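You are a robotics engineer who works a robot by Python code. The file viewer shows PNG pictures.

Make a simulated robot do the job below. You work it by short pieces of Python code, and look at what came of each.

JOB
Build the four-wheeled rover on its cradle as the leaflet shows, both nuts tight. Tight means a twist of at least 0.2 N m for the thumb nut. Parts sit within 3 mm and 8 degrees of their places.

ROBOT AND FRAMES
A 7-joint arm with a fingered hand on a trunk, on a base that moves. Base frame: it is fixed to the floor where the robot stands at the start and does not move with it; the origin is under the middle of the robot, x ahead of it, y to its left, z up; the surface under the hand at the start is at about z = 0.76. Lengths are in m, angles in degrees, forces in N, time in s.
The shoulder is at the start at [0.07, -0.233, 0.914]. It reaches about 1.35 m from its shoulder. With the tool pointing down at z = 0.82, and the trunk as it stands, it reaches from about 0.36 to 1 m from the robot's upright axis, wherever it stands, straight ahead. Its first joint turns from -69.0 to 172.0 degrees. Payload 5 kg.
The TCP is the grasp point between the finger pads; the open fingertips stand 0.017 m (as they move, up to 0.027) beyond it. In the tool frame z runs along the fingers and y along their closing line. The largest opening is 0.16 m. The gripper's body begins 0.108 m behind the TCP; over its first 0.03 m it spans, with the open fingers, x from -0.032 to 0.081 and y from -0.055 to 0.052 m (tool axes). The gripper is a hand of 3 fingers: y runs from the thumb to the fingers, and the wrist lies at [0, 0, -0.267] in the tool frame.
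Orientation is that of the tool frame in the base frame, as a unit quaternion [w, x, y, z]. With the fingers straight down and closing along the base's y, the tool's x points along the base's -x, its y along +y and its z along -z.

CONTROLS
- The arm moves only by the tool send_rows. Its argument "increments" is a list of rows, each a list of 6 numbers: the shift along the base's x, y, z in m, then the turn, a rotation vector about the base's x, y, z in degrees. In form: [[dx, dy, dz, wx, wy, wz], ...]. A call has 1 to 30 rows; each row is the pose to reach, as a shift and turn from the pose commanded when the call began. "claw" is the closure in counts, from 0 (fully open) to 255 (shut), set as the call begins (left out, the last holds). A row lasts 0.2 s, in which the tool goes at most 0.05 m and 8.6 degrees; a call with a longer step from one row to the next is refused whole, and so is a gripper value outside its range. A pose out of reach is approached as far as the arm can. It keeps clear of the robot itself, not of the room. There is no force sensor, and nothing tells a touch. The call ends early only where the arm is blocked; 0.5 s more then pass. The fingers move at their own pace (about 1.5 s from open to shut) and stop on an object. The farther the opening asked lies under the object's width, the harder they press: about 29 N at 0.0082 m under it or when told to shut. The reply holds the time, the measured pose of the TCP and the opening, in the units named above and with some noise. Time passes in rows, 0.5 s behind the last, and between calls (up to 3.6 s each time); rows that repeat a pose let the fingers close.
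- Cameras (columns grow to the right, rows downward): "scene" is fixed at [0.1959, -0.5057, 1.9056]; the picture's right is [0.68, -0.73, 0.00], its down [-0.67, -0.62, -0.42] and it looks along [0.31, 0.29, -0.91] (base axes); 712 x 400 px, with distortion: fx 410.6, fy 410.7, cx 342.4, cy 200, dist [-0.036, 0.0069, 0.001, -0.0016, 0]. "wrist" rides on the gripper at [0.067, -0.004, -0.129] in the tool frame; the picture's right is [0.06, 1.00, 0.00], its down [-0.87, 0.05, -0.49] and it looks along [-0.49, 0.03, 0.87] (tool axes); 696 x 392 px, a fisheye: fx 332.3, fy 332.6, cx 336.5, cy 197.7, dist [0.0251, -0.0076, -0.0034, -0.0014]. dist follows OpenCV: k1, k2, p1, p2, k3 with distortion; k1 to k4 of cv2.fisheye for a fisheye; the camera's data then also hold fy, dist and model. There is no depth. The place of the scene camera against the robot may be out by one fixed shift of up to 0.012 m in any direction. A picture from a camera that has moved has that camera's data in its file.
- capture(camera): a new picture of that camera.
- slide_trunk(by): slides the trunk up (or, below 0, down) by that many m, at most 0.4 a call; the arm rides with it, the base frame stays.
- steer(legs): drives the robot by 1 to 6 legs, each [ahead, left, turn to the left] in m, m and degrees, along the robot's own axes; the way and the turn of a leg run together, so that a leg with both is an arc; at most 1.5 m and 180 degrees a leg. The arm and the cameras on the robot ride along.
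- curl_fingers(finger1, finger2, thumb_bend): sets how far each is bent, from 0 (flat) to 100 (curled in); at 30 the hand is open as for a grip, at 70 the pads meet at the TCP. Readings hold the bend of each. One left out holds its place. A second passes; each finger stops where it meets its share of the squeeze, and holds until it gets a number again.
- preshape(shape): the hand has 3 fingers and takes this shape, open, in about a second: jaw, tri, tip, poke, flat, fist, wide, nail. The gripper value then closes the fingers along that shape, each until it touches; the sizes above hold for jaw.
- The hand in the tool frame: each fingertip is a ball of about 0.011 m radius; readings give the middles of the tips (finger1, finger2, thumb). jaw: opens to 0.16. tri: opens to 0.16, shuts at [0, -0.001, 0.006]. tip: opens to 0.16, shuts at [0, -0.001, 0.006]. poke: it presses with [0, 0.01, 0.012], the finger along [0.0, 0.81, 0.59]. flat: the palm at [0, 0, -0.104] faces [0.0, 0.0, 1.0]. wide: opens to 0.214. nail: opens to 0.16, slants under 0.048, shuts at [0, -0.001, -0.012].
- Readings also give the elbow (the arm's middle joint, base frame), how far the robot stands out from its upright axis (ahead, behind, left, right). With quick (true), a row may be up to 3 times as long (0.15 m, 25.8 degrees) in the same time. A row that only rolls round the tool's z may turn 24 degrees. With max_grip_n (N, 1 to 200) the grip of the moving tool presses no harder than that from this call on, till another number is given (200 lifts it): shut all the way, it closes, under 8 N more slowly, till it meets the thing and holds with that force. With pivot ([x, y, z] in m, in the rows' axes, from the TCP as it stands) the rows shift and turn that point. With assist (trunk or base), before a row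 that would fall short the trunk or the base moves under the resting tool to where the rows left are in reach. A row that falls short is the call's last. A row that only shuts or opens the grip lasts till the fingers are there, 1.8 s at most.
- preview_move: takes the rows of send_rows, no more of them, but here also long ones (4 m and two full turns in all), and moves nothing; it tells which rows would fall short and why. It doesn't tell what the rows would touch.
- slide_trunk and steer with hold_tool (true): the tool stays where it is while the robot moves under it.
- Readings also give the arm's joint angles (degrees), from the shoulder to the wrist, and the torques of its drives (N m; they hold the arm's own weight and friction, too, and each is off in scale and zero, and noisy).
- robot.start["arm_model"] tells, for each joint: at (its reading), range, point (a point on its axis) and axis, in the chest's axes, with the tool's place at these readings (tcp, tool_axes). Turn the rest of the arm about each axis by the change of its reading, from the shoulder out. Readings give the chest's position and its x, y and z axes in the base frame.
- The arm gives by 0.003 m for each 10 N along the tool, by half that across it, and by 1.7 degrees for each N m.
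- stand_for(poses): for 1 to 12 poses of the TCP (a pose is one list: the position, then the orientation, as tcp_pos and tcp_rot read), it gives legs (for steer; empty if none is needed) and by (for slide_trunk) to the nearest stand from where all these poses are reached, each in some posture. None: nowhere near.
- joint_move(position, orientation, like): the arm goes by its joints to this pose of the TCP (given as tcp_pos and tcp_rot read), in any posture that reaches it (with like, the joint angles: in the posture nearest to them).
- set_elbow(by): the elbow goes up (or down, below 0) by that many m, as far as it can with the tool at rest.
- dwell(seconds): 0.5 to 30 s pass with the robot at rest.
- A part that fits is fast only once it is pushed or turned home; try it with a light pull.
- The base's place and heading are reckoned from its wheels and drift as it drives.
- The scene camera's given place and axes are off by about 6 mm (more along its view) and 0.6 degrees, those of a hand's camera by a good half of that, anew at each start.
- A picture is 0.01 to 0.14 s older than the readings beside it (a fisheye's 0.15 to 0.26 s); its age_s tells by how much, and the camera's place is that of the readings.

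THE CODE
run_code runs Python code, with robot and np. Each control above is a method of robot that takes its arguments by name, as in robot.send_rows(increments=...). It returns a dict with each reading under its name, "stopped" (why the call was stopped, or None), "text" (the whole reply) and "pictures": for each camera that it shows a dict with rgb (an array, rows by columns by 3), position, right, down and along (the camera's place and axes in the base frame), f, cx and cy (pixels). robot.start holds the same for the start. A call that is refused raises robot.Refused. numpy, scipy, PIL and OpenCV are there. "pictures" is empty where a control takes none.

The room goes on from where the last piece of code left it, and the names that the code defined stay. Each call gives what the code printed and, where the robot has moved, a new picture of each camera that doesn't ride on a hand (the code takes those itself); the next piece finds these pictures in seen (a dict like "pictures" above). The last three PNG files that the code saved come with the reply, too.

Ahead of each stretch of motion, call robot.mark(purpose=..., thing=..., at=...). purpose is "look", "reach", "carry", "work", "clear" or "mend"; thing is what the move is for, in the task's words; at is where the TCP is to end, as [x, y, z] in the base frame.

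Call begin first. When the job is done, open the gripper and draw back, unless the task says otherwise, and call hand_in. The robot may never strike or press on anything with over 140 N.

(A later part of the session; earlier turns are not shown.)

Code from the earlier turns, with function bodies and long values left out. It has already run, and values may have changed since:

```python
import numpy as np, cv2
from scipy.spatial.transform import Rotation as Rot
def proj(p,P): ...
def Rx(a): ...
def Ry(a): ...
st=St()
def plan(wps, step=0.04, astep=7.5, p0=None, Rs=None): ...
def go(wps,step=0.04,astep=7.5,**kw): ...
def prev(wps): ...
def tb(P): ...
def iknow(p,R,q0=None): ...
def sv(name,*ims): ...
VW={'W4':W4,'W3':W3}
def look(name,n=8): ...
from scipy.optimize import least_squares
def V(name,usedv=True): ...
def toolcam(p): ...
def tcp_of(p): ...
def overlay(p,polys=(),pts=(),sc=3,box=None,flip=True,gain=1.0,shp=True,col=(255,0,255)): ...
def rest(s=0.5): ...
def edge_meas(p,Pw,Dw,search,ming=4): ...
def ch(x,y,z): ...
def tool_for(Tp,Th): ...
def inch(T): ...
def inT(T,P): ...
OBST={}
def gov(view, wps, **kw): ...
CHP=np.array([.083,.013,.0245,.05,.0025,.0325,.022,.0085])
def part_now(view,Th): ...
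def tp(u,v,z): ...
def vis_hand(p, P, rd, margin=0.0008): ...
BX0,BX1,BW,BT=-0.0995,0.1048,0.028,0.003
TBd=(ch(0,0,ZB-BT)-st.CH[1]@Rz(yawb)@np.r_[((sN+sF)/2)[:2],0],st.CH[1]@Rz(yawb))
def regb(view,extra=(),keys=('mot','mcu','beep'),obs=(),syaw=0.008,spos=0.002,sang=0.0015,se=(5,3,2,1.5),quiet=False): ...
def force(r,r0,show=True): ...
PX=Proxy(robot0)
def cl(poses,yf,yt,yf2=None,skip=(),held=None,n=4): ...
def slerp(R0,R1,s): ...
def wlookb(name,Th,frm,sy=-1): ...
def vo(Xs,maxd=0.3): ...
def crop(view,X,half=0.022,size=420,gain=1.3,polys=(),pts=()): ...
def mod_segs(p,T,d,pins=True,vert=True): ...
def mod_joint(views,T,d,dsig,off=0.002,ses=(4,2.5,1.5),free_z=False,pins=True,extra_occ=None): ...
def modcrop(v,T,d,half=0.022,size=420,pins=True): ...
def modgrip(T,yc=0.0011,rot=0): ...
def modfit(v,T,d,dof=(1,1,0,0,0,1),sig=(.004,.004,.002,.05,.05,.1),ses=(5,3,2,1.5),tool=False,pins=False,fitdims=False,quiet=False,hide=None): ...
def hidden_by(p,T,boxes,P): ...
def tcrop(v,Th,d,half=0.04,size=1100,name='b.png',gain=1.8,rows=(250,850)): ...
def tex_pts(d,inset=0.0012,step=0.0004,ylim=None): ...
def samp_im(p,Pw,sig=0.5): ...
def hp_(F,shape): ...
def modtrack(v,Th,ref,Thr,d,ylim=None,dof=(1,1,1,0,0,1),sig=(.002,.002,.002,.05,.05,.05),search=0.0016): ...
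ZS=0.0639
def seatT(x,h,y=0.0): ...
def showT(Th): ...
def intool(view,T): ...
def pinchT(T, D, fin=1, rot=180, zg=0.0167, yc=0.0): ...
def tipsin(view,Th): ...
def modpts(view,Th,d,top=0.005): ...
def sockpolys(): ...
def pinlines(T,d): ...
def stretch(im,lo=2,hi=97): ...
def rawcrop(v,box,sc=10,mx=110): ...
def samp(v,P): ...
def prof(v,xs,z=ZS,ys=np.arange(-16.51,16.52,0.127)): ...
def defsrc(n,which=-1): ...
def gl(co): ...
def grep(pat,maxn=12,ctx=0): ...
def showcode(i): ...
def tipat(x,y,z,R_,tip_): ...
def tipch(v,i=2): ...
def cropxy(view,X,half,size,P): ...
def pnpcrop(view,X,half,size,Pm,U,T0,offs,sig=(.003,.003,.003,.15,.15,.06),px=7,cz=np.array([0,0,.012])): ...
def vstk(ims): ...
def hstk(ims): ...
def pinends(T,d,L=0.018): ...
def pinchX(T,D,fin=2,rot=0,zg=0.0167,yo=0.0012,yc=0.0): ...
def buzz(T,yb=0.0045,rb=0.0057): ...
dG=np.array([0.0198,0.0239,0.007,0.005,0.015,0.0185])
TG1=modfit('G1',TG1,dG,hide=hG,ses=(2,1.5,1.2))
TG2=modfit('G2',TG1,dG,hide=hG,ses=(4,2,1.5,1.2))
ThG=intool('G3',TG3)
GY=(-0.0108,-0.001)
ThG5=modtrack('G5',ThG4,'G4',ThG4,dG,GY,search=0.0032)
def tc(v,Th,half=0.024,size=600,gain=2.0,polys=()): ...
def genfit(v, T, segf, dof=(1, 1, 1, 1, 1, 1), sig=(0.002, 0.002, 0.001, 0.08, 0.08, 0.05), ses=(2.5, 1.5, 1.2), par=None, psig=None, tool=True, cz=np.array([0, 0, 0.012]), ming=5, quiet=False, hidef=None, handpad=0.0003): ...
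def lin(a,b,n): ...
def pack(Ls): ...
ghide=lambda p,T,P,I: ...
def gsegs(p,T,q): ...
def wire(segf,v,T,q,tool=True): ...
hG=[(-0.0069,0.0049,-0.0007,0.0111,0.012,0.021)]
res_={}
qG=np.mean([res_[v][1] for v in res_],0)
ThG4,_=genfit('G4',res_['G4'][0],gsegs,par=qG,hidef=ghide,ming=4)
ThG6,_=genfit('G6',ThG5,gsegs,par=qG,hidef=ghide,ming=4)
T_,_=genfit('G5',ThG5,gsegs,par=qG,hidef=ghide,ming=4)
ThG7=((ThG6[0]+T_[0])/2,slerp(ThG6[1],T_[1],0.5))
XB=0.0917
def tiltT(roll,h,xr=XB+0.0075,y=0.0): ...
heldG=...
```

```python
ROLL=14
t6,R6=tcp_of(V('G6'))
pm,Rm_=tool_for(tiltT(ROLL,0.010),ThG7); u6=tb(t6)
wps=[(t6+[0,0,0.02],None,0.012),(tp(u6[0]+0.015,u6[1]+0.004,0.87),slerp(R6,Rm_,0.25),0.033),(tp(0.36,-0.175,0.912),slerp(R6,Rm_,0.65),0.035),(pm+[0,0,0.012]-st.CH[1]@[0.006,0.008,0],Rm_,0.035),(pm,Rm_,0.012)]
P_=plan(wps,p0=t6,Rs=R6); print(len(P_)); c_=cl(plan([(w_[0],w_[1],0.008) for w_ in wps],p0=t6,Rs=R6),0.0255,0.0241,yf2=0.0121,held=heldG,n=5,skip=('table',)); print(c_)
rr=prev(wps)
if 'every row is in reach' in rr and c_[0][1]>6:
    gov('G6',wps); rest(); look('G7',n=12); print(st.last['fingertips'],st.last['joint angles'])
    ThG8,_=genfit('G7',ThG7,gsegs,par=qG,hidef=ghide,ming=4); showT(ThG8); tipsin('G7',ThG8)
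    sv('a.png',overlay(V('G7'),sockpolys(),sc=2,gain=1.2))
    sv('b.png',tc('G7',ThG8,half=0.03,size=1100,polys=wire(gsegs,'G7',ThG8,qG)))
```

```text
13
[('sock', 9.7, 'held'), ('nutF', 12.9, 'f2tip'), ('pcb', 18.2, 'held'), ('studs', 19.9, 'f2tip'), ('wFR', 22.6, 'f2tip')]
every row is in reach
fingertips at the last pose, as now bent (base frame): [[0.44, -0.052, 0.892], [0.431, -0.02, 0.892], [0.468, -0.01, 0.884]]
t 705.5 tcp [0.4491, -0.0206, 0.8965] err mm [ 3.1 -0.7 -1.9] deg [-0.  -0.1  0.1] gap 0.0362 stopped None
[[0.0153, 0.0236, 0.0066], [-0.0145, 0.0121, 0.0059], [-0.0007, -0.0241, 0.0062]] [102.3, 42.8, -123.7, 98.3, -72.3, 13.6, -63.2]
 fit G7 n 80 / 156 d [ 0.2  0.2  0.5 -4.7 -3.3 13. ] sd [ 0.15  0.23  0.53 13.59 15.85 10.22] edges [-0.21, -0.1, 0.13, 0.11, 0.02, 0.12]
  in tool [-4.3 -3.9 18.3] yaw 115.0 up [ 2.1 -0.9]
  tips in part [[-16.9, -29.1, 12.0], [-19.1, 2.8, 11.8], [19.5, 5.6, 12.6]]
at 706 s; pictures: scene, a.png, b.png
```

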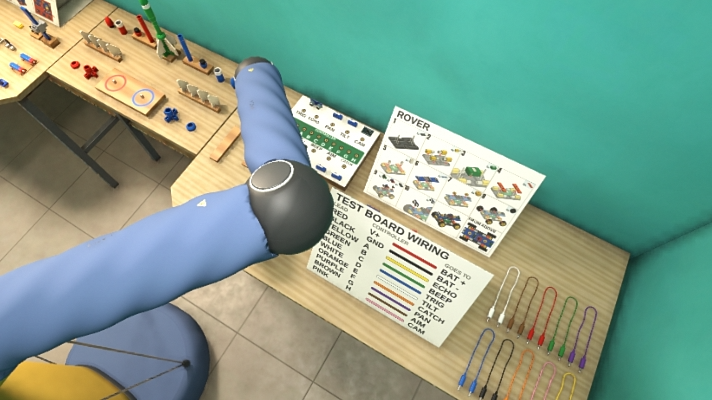

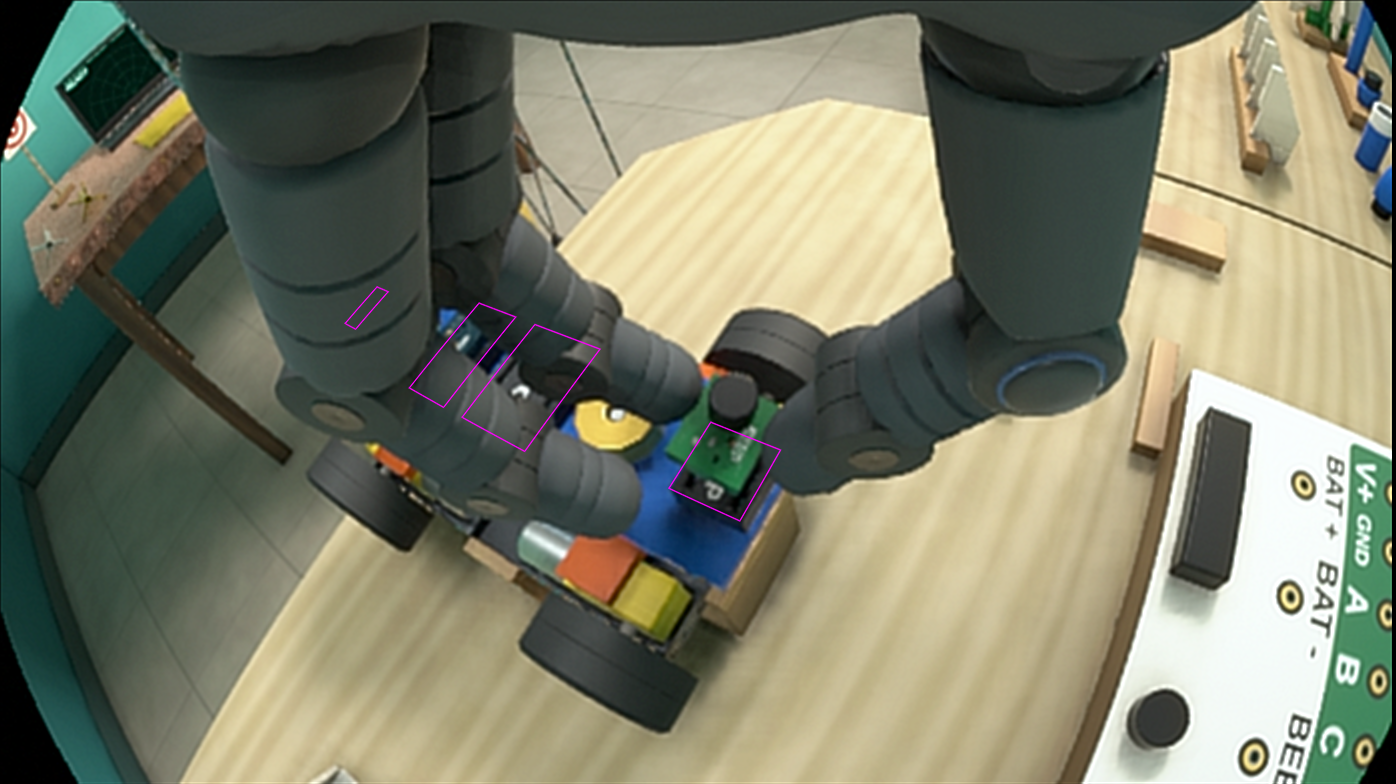

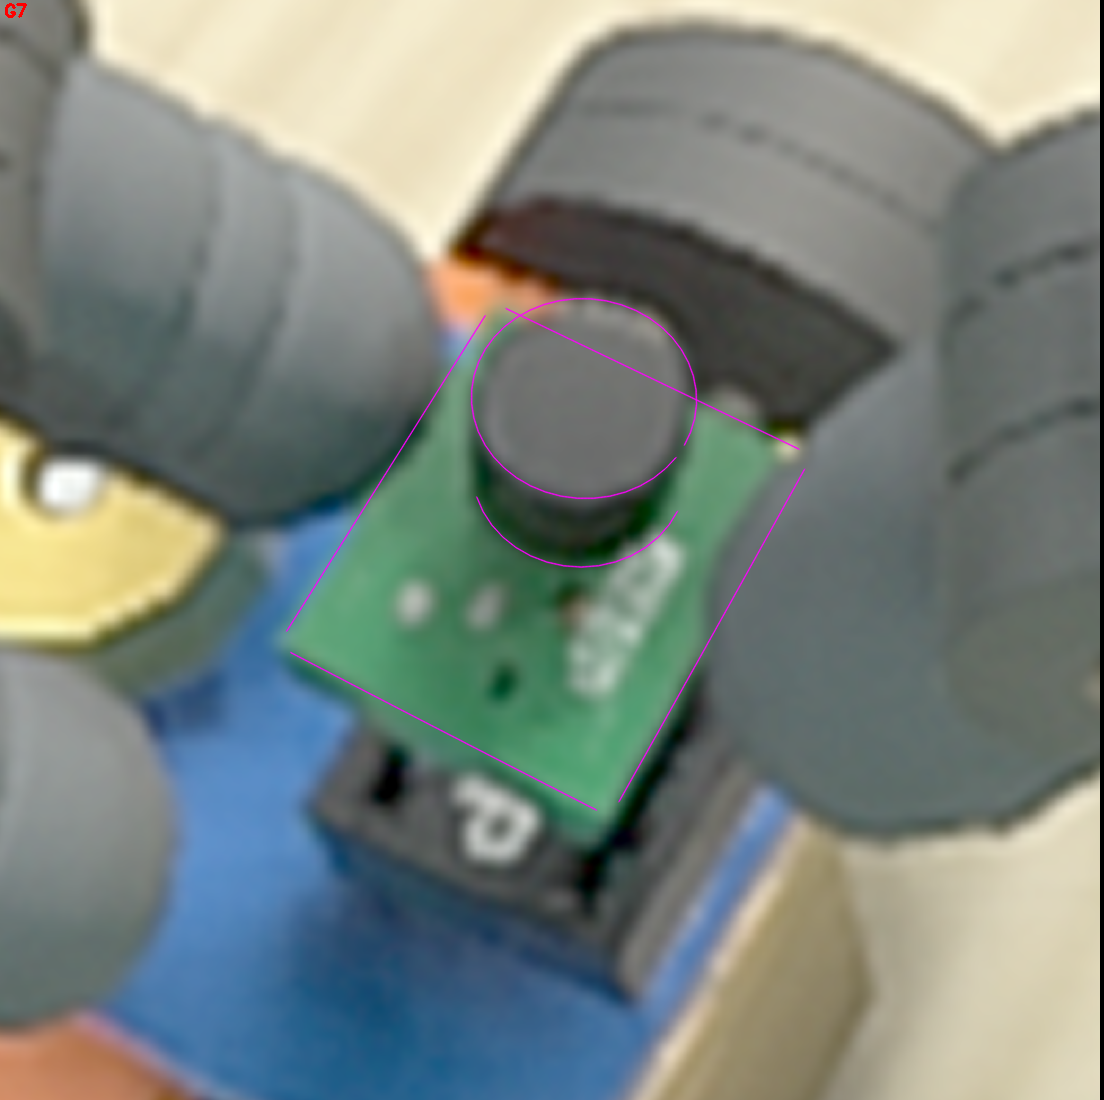

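```python
print(defsrc('sock_edges')); print(inch(TBd),BX0,BX1,BW,BT)
regb('G7',[modpts('G7',ThG8,dG,top=0)],keys=('beep',),x0=st.rx['Q26'])
def boardpolys():
    return [inT(TBd,np.array([(BX0,-BW,z),(BX1,-BW,z),(BX1,BW,z),(BX0,BW,z),(BX0,-BW,z)])) for z in(BT,)]
def nutpolys():
    a=np.linspace(0,2*np.pi,40); return [np.array([ch(x+0.013*np.cos(t),0.013*np.sin(t),0.0707) for t in a]) for x in(0.0548,-0.053)]
def slotpolys(xc,pit,L):
    return [np.array([ch(xc+s*pit/2+a*0.0013,b*L/2,ZS) for a,b in[(-1,-1),(1,-1),(1,1),(-1,1),(-1,-1)]]) for s in(-1,1)]
T=part_now('G7',ThG8)
sv('a.png',crop('G7',ch(0.088,-0.008,ZS),0.034,1200,gain=2.2,polys=sockpolys()+boardpolys()+nutpolys()+slotpolys(XB,0.015,0.0185),pts=proj(V('G7'),st.regpts)))
```

```text
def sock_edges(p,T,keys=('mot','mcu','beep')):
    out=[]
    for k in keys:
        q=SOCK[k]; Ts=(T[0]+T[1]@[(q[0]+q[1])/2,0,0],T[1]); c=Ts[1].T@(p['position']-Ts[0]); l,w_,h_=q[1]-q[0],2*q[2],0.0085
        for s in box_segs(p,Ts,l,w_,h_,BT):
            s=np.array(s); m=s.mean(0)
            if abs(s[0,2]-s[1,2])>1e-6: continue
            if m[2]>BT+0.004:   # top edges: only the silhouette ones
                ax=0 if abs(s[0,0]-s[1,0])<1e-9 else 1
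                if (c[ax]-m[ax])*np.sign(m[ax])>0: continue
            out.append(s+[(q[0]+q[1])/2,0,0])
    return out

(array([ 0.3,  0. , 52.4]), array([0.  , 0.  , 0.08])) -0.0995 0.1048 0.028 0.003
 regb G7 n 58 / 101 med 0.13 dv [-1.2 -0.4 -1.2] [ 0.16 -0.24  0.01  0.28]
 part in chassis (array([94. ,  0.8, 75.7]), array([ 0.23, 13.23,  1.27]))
at 706 s; pictures: a.png
```

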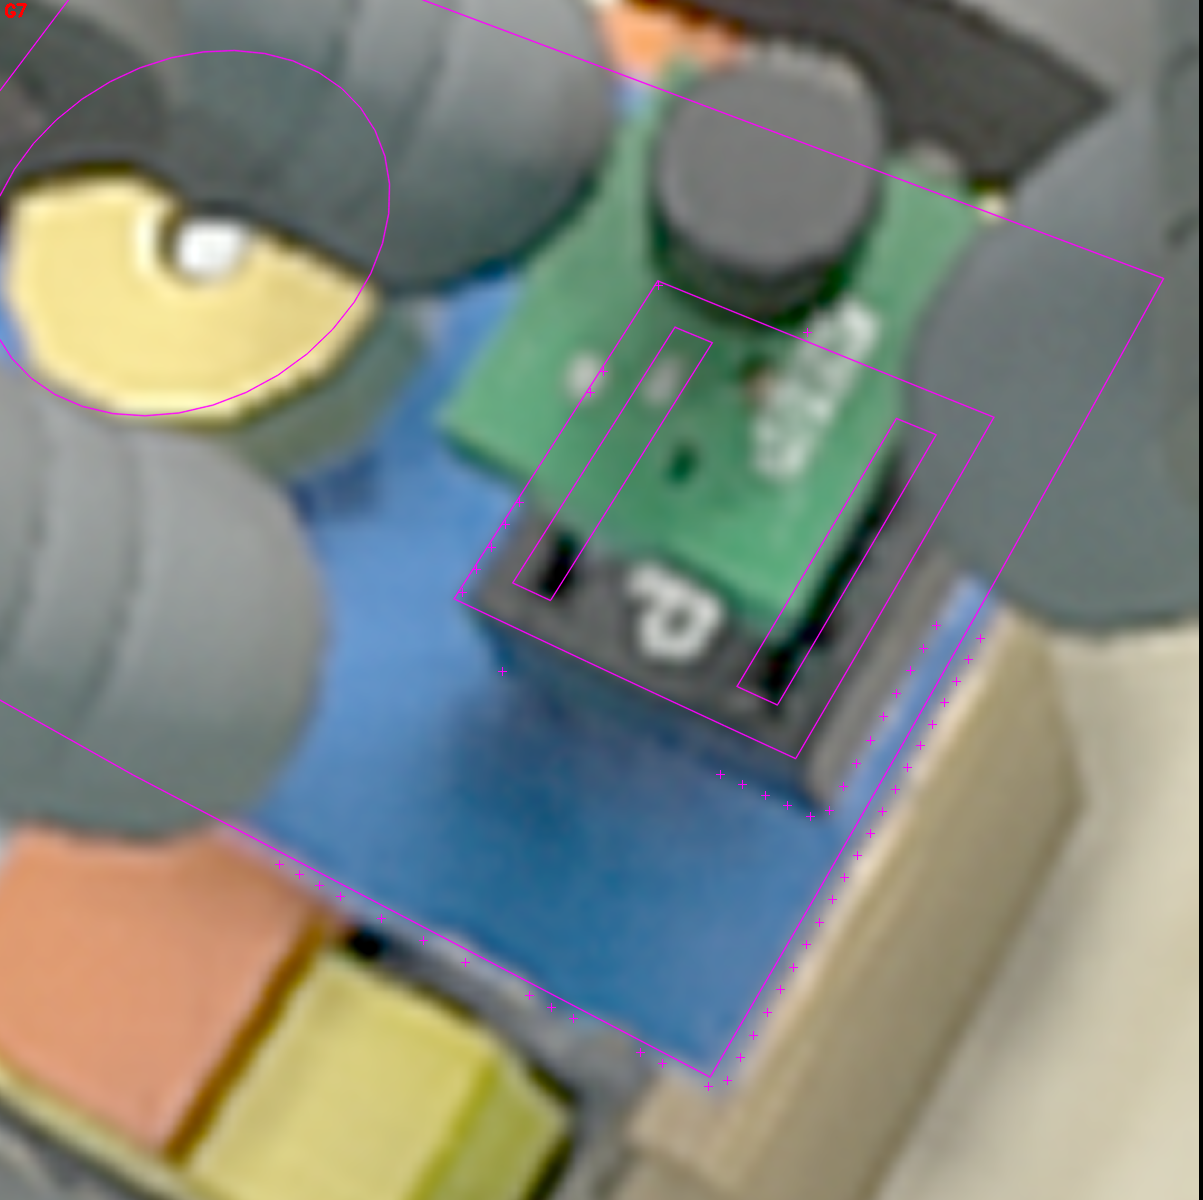

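```python
XB=0.092
ThG8=((ThG8[0]+ThG7[0])/2,slerp(ThG8[1],ThG7[1],0.5))
def rowtip(T,d,s=1):
    X=inch((T[0]+T[1]@[s*d[4]/2,0,0],T[1])); print('  row',s,'tip',X[0],X[1]); return X
pa,Ra=tool_for(tiltT(ROLL,0.007,XB+0.0073),ThG8); pb,Rb=tool_for(tiltT(ROLL,0.003,XB+0.0073),ThG8)
gov('G7',[(pa,Ra,0.004),(pb,Rb,0.002)]); rest(); look('G8',n=12); rH=st.last; print(rH['fingertips'])
ThG9,_=genfit('G8',ThG8,gsegs,par=qG,hidef=ghide,ming=4); showT(ThG9); tipsin('G8',ThG9)
regb('G8',[modpts('G8',ThG9,dG,top=0)],keys=('beep',),x0=st.rx['G7'])
T=part_now('G8',ThG9); rowtip(T,dG); rowtip(part_now('G8',ThG8),dG); tipch('G8',1); tipch('G8',2)
sv('a.png',crop('G8',ch(0.092,-0.003,ZS+0.004),0.024,1200,gain=2.4,polys=sockpolys()+slotpolys(XB,0.015,0.019)+pinlines(T,dG)+[inT(T,q) for q in wire(gsegs,'G8',(np.zeros(3),np.eye(3)),qG)[:5]]))
sv('b.png',crop('G8',ch(0.092,-0.003,ZS+0.004),0.024,1200,gain=2.8))
```

```text
t 707.1 tcp [0.4459, -0.0212, 0.8906] err mm [ 1.5 -0.2 -1. ] deg [ 0.  -0.1  0.1] gap 0.0362 stopped None
[[0.0153, 0.0236, 0.0066], [-0.0145, 0.0121, 0.0059], [-0.0007, -0.0241, 0.0062]]
 fit G8 n 81 / 156 d [  0.3  -0.3   0.4 -37.2 -40.8 -18.3] sd [ 0.16  0.22  0.52 12.73 18.56 12.46] edges [-0.13, -0.12, -0.07, -0.11, 0.11, 0.15]
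  in tool [-3.3 -4.1 18.2] yaw 116.5 up [-0.7  0.3]
  tips in part [[-16.4, -29.1, 11.5], [-19.4, 2.7, 12.5], [19.1, 6.5, 11.8]]
 regb G8 n 58 / 98 med 0.19 dv [-1.6 -0.5 -2.4] [ 0.16 -0.24  0.01  0.33]
 part in chassis (array([92.9, -0.4, 68. ]), array([-2.46, 11.71, -1.08]))
  row 1 tip [100.2  -0.6  66.4] [-2.46 11.71 -1.08]
 part in chassis (array([92. ,  0.3, 67.7]), array([-0.1 , 14.07, -0.06]))
  row 1 tip [99.3  0.3 65.9] [-0.1  14.07 -0.06]
  tip 1 in chassis [76.5  3.1 84. ] [-0.0145, 0.0121, 0.0059]
  tip 2 in chassis [114.1   6.2  75.4] [-0.0007, -0.0241, 0.0062]
at 708 s; pictures: scene, a.png, b.png
```

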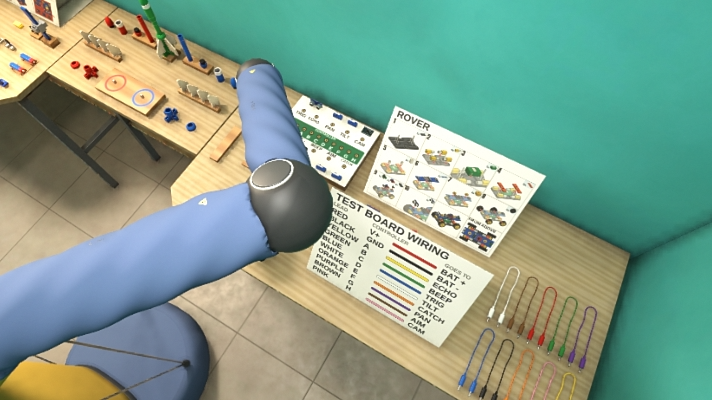

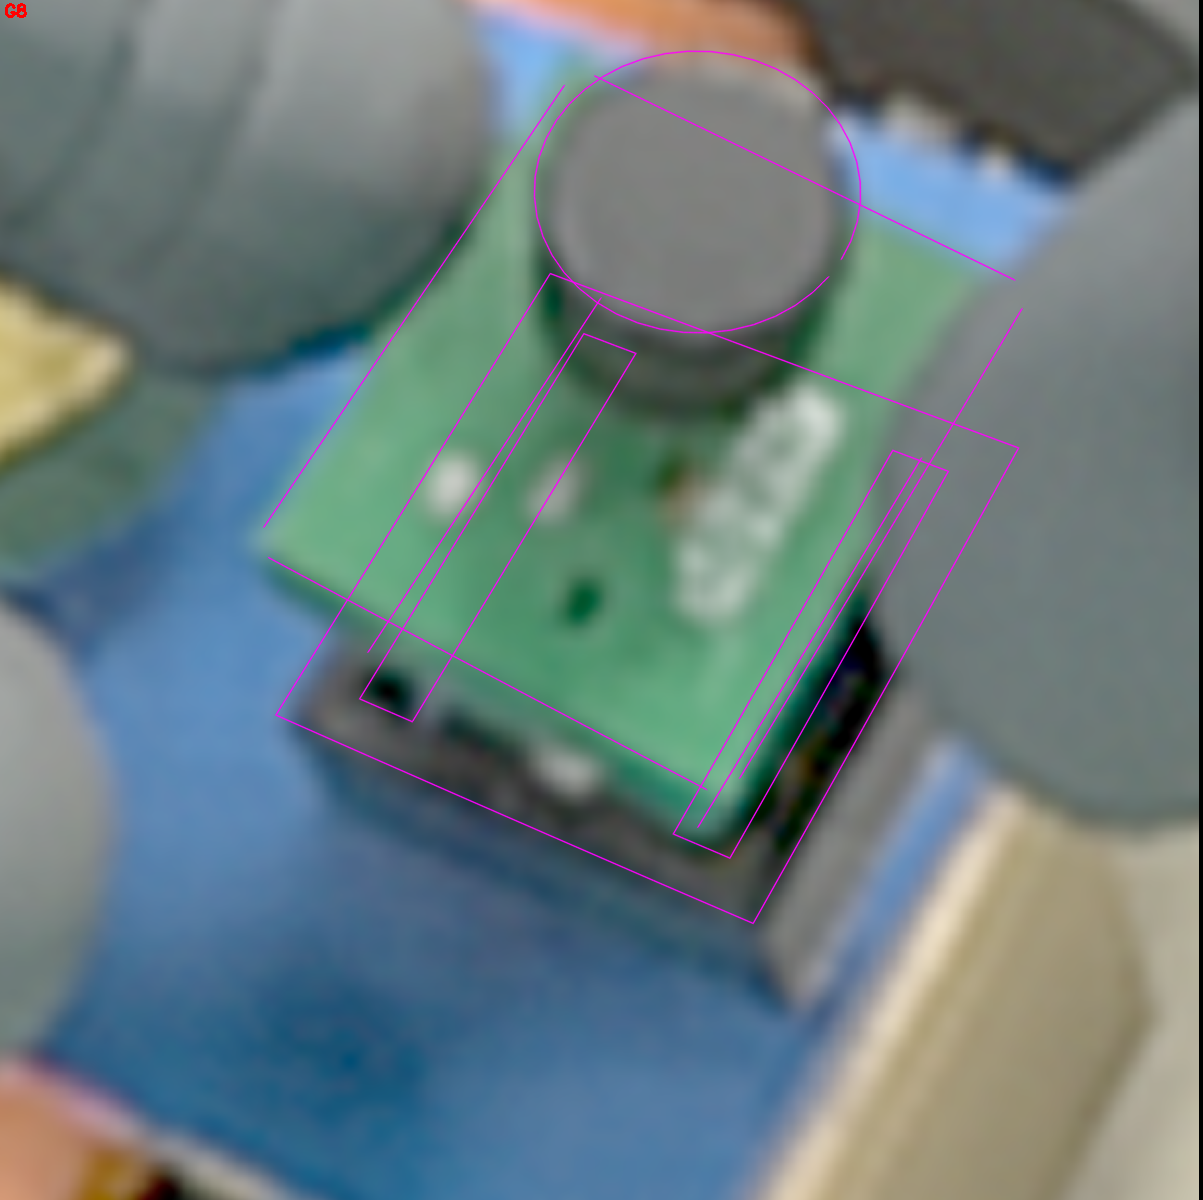

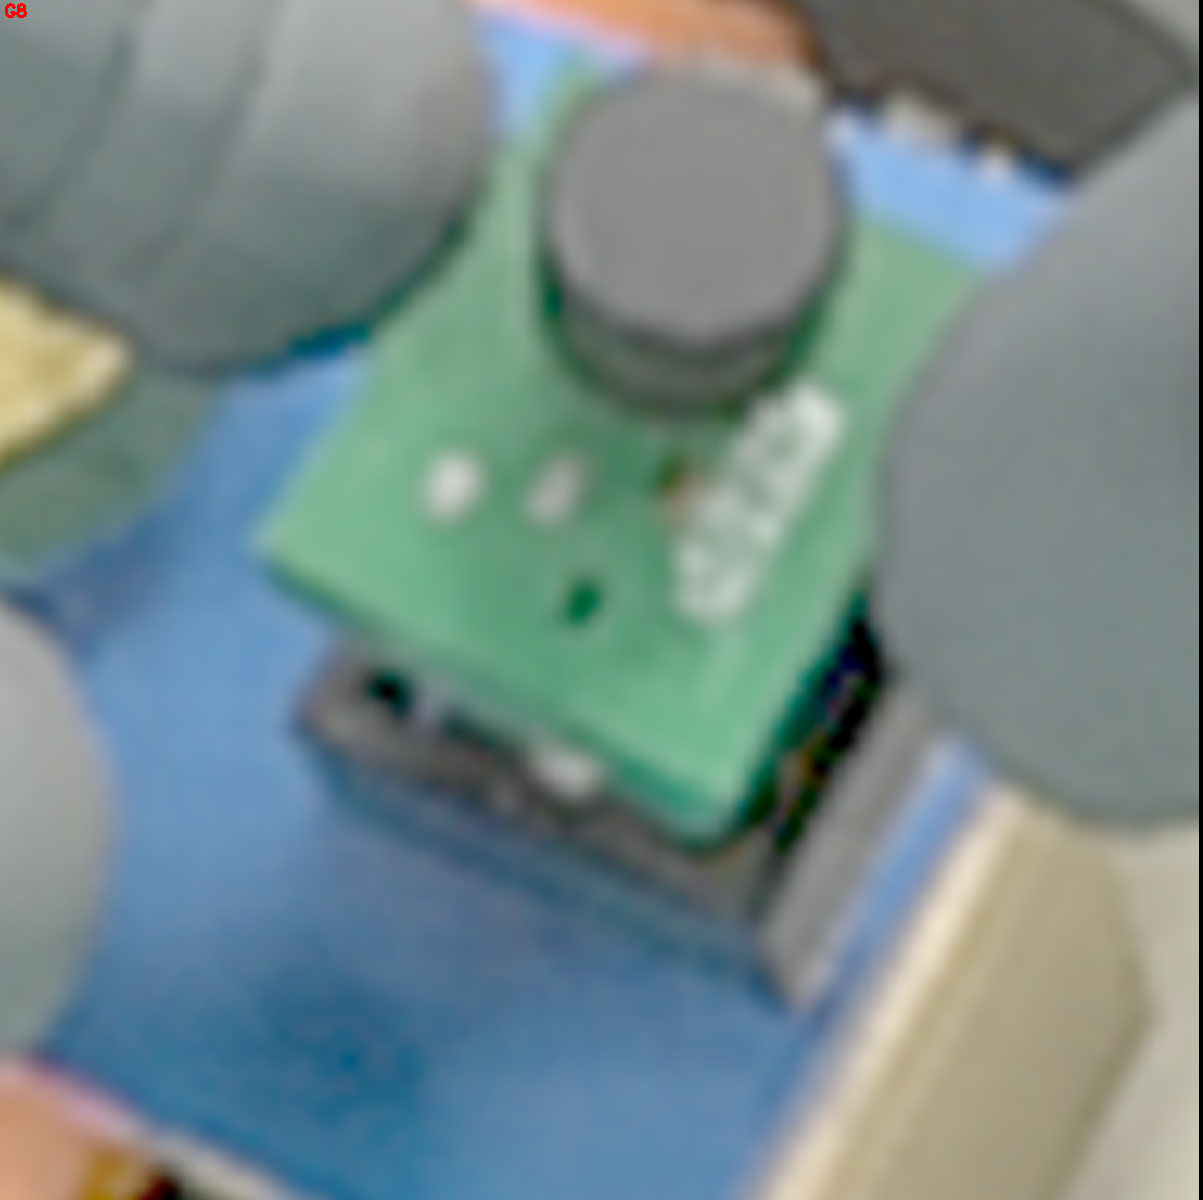

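```python
go([(st.p+st.CH[1]@[-0.0002,0,-0.0036],None,0.0012)]); rest(); look('G9',n=12); force(st.last,rH); print(st.last['fingertips'])
ThG10=modtrack('G9',ThG8,'G8',ThG8,dG,GY); 
T_,_=genfit('G9',ThG8,gsegs,par=qG,hidef=ghide,ming=4); showT(T_)
regb('G9',[modpts('G9',ThG8,dG,top=0)],keys=('beep',),x0=st.rx['G8'])
T=part_now('G9',ThG10); rowtip(T,dG); tipch('G9',1); tipch('G9',2)
sv('a.png',hstk([tc('G8',ThG8,half=0.026,size=750,gain=2.4),tc('G9',ThG8,half=0.026,size=750,gain=2.4)]))
```

```text
t 708.5 tcp [0.4457, -0.0218, 0.8886] err mm [ 1.5 -0.8  0.6] deg [ 0.  -0.1  0.1] gap 0.0362 stopped None
  F(chassis axes) [ 0.  -0.3 -1.3] resid [-0.52 -0.09  0.2  -0.31 -0.02  0.04  0.  ]
[[0.0153, 0.0236, 0.0066], [-0.015, 0.0126, 0.006], [-0.0007, -0.0241, 0.0062]]
 track G9 cost 6.3 d [-0.3   0.38  0.53  1.28] sd [ 0.35  0.62  1.61 25.56]
  in tool [-4.7 -3.6 18. ] yaw 115.3 up [ 2.3 -0.9]
 fit G9 n 82 / 156 d [ -0.2   0.1   1.  -38.    9.1  10.6] sd [ 0.18  0.23  0.51 17.64 25.48 13.46] edges [0.01, -0.25, 0.06, -0.09, 0.05, 0.33]
  in tool [-4.1 -3.3 17.6] yaw 114.8 up [ 0.5 -2.3]
 regb G9 n 57 / 95 med 0.22 dv [-1.7  0.3 -2.5] [ 0.16 -0.24  0.01  0.42]
 part in chassis (array([91.1,  0.2, 65.8]), array([-1.700e-01,  1.406e+01,  1.000e-02]))
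  row 1 tip [98.4  0.2 64. ] [-1.700e-01  1.406e+01  1.000e-02]
  tip 1 in chassis [75.   2.9 81.5] [-0.015, 0.0126, 0.006]
  tip 2 in chassis [113.4   5.7  72.9] [-0.0007, -0.0241, 0.0062]
at 709 s; pictures: scene, a.png
```

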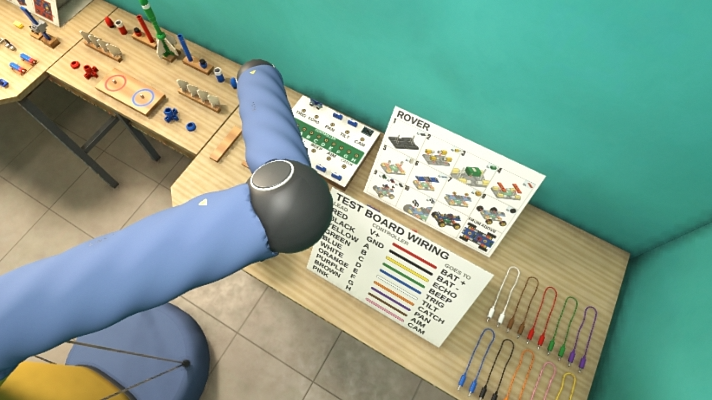

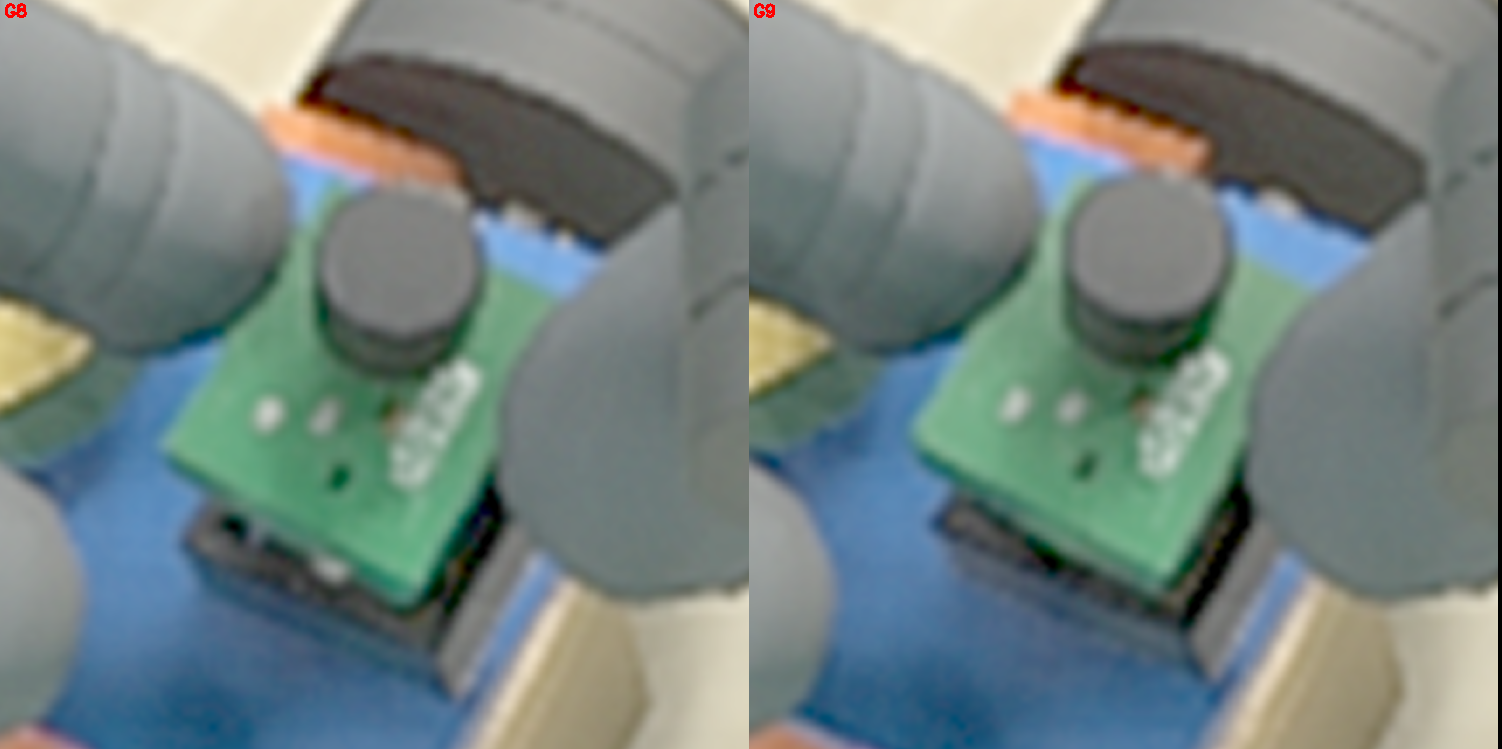

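```python
go([(st.p+st.CH[1]@[0.0008,0,-0.0002],None)]); rest(); look('G10',n=12); force(st.last,rH); print(st.last['fingertips'])
ThG11=modtrack('G10',ThG10,'G9',ThG10,dG,GY); 
T_,_=genfit('G10',ThG10,gsegs,par=qG,hidef=ghide,ming=4); showT(T_)
regb('G10',[modpts('G10',ThG8,dG,top=0)],keys=('beep',),x0=st.rx['G9'])
T=part_now('G10',ThG11); rowtip(T,dG); rowtip(part_now('G10',T_),dG); tipch('G10',1); tipch('G10',2)
sv('a.png',hstk([crop(v,ch(0.092,0,ZS+0.006),0.024,750,gain=2.4,polys=sockpolys()) for v in('G9','G10')]))
```

```text
t 709.5 tcp [0.4479, -0.022, 0.8879] err mm [ 2.9 -1.2  0.1] deg [ 0.  -0.1  0.1] gap 0.036 stopped None
  F(chassis axes) [ 0.  -0.3 -1.3] resid [-0.32 -0.71  0.08 -0.15 -0.04 -0.01  0.  ]
[[0.0153, 0.0236, 0.0066], [-0.015, 0.0126, 0.006], [-0.0007, -0.0241, 0.0062]]
 track G10 cost 13.3 d [-0.16  0.05 -0.16  6.02] sd [ 0.36  0.65  1.67 28.96]
  in tool [-4.9 -3.5 18.2] yaw 115.0 up [ 2.3 -0.9]
 fit G10 n 79 / 156 d [ -0.4   0.2  -0.2  -4.3 -27.3  34. ] sd [ 0.16  0.22  0.49 23.66 25.   12.74] edges [0.02, -0.25, 0.67, 0.0, 0.06, 0.08]
  in tool [-4.9 -3.6 18.2] yaw 113.4 up [1.4 0.4]
 regb G10 n 57 / 96 med 0.21 dv [-1.3  0.7 -3. ] [ 0.16 -0.24  0.    0.25]
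 part in chassis (array([91.5,  0.7, 64.7]), array([-1.000e-02,  1.406e+01,  2.800e-01]))
  row 1 tip [98.7  0.7 62.9] [-1.000e-02  1.406e+01  2.800e-01]
 part in chassis (array([91.6,  0.8, 64.7]), array([ 0.11, 12.49,  1.92]))
  row 1 tip [98.9  1.  63.1] [ 0.11 12.49  1.92]
  tip 1 in chassis [75.6  3.4 80.6] [-0.015, 0.0126, 0.006]
  tip 2 in chassis [113.9   6.1  71.9] [-0.0007, -0.0241, 0.0062]
at 710 s; pictures: scene, a.png
```

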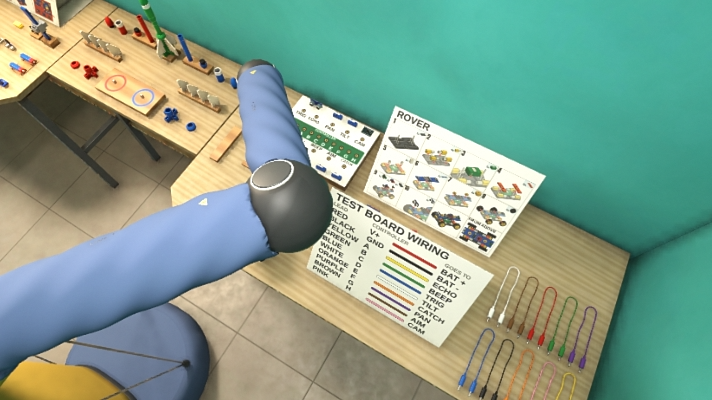

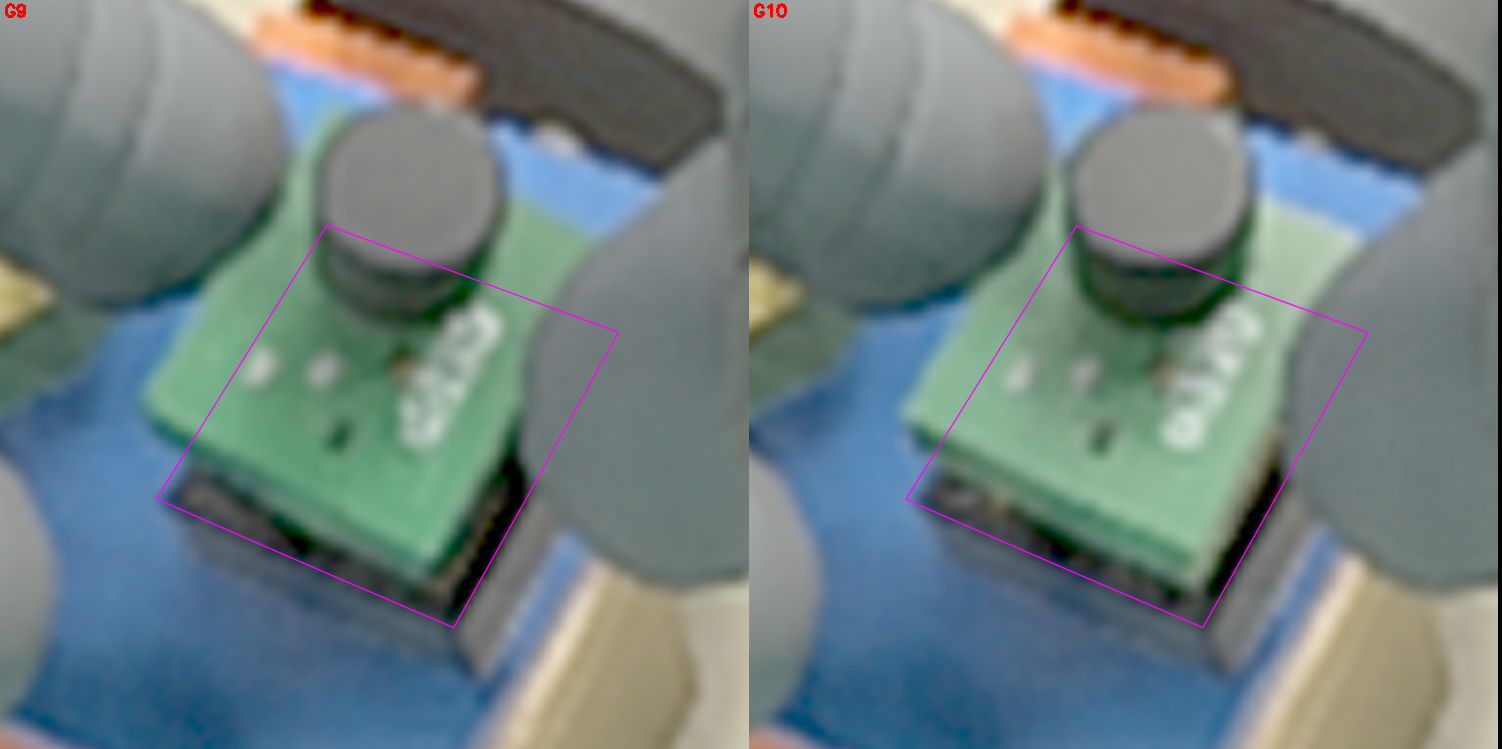

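```python
r=PX.curl_fingers(finger2=66,thumb_bend=61); st.last=r; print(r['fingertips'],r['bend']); look('G11',n=12)
regb('G11',[modpts('G11',ThG8,dG,top=0)],keys=('beep',),x0=st.rx['G10'])
T0_=(ch(XB,0,ZS-0.0005),st.CH[1].copy())
TG11,_=genfit('G11',T0_,gsegs,par=qG,hidef=ghide,ming=4,tool=False,ses=(3,2,1.5,1.2)); print(inch(TG11))
sv('a.png',hstk([crop('G11',ch(0.092,0,ZS+0.006),0.024,750,gain=2.4,polys=pp) for pp in((),sockpolys()+wire(gsegs,'G11',TG11,qG,False))]))
for k in('cradle','walls'):
    Q=(OBST[k]-st.CH[0])@st.CH[1]*1000; print(k,Q.min(0).round(1),Q.max(0).round(1))
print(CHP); print(defsrc('chassis_obst'))
```

```text
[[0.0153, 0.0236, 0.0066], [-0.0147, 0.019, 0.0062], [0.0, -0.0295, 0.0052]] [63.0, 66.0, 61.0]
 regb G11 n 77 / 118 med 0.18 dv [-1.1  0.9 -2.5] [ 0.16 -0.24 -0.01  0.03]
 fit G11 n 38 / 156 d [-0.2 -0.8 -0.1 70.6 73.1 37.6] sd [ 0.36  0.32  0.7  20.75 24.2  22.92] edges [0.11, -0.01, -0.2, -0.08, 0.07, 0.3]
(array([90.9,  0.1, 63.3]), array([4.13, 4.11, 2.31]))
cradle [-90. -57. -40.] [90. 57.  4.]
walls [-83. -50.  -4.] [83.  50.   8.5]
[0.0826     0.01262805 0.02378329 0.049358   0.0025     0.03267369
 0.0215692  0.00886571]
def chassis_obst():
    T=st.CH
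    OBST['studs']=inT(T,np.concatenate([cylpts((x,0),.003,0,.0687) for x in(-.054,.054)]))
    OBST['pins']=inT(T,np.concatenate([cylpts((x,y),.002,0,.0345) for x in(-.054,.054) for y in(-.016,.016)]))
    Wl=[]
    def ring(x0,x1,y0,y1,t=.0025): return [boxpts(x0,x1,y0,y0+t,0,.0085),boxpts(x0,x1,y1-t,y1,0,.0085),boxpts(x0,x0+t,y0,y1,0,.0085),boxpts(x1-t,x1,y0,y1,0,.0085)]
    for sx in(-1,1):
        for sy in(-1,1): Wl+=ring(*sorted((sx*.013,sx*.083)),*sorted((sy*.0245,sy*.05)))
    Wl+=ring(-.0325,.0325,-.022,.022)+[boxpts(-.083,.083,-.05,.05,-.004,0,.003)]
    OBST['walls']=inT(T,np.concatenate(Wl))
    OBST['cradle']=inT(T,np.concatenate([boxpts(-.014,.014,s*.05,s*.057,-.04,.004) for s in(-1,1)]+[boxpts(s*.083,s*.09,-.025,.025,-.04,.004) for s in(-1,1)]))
at 711 s; pictures: scene, a.png
```

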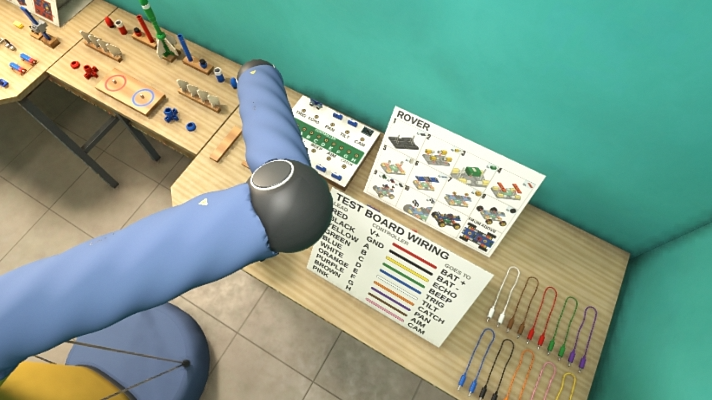

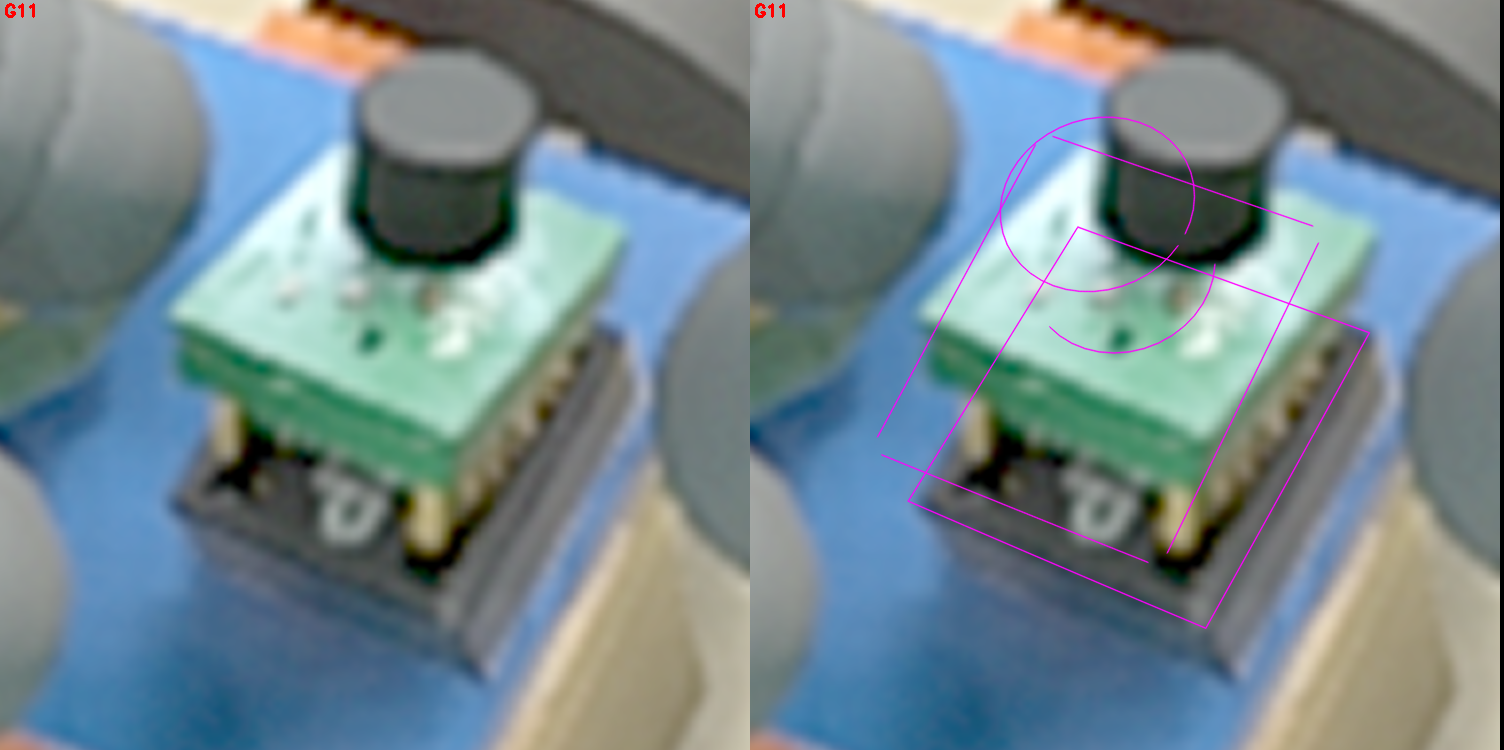

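```python
XG=ch(0.092,0,ZS+0.006)
a_,b_=0.0101,0.01205
Pm=np.array([[-a_,-b_,.012],[a_,-b_,.012],[a_,b_,.012],[-a_,-b_,.007],[a_,-b_,.007],[qG[2],qG[3],qG[5]]])
U=np.array([[170,318],[460,440],[628,228],[178,378],[448,492],[448,107]],float)
T0_=(ch(XB,0,ZS-0.003),st.CH[1]@Rx(-22))
TG11=pnpcrop('G11',XG,0.024,750,Pm,U,T0_,np.array([-1.,-1.]),sig=(.003,.003,.003,.2,.2,.1),px=4); print(inch(TG11))
TG11,_=genfit('G11',TG11,gsegs,par=qG,hidef=ghide,ming=4,tool=False,ses=(2,1.5,1.2)); print(inch(TG11)); pinends(TG11,dG,0.009)
pins=[inT(TG11,np.array([[s*.0075,y,0],[s*.0075,y,.007]])) for s in(-1,1) for y in(-.009,.009)]
sv('a.png',crop('G11',XG,0.021,1200,gain=2.4,polys=slotpolys(XB,0.015,0.019)+wire(gsegs,'G11',TG11,qG,False)+pins+pinlines(TG11,dG)))
sv('b.png',crop('G11',XG,0.021,1200,gain=2.8))
```

```text
resid [ 3. -3. -2. -4.  3. -4. -5. -3.  4.  4. -4.  9.] sd [ 0.5  0.9  0.8 19.4 19.5 13.8]
(array([91.1,  1.7, 62.1]), array([-2.256e+01,  3.860e+00,  1.000e-02]))
 fit G11 n 107 / 156 d [ 0.5 -1.3  1.6 15.8 15.3 -4.9] sd [ 0.25  0.49  0.44 10.24  9.93  7.77] edges [-0.02, -0.1, 1.02, -0.05, 0.03, 0.22]
(array([91.6,  1.3, 63.9]), array([-21.7 ,   4.57,  -0.58]))
[[84.3, -7.0, 67.8], [83.9, 9.7, 61.2], [99.2, -7.2, 66.6], [98.9, 9.6, 60.0]]
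at 711 s; pictures: a.png, b.png
```

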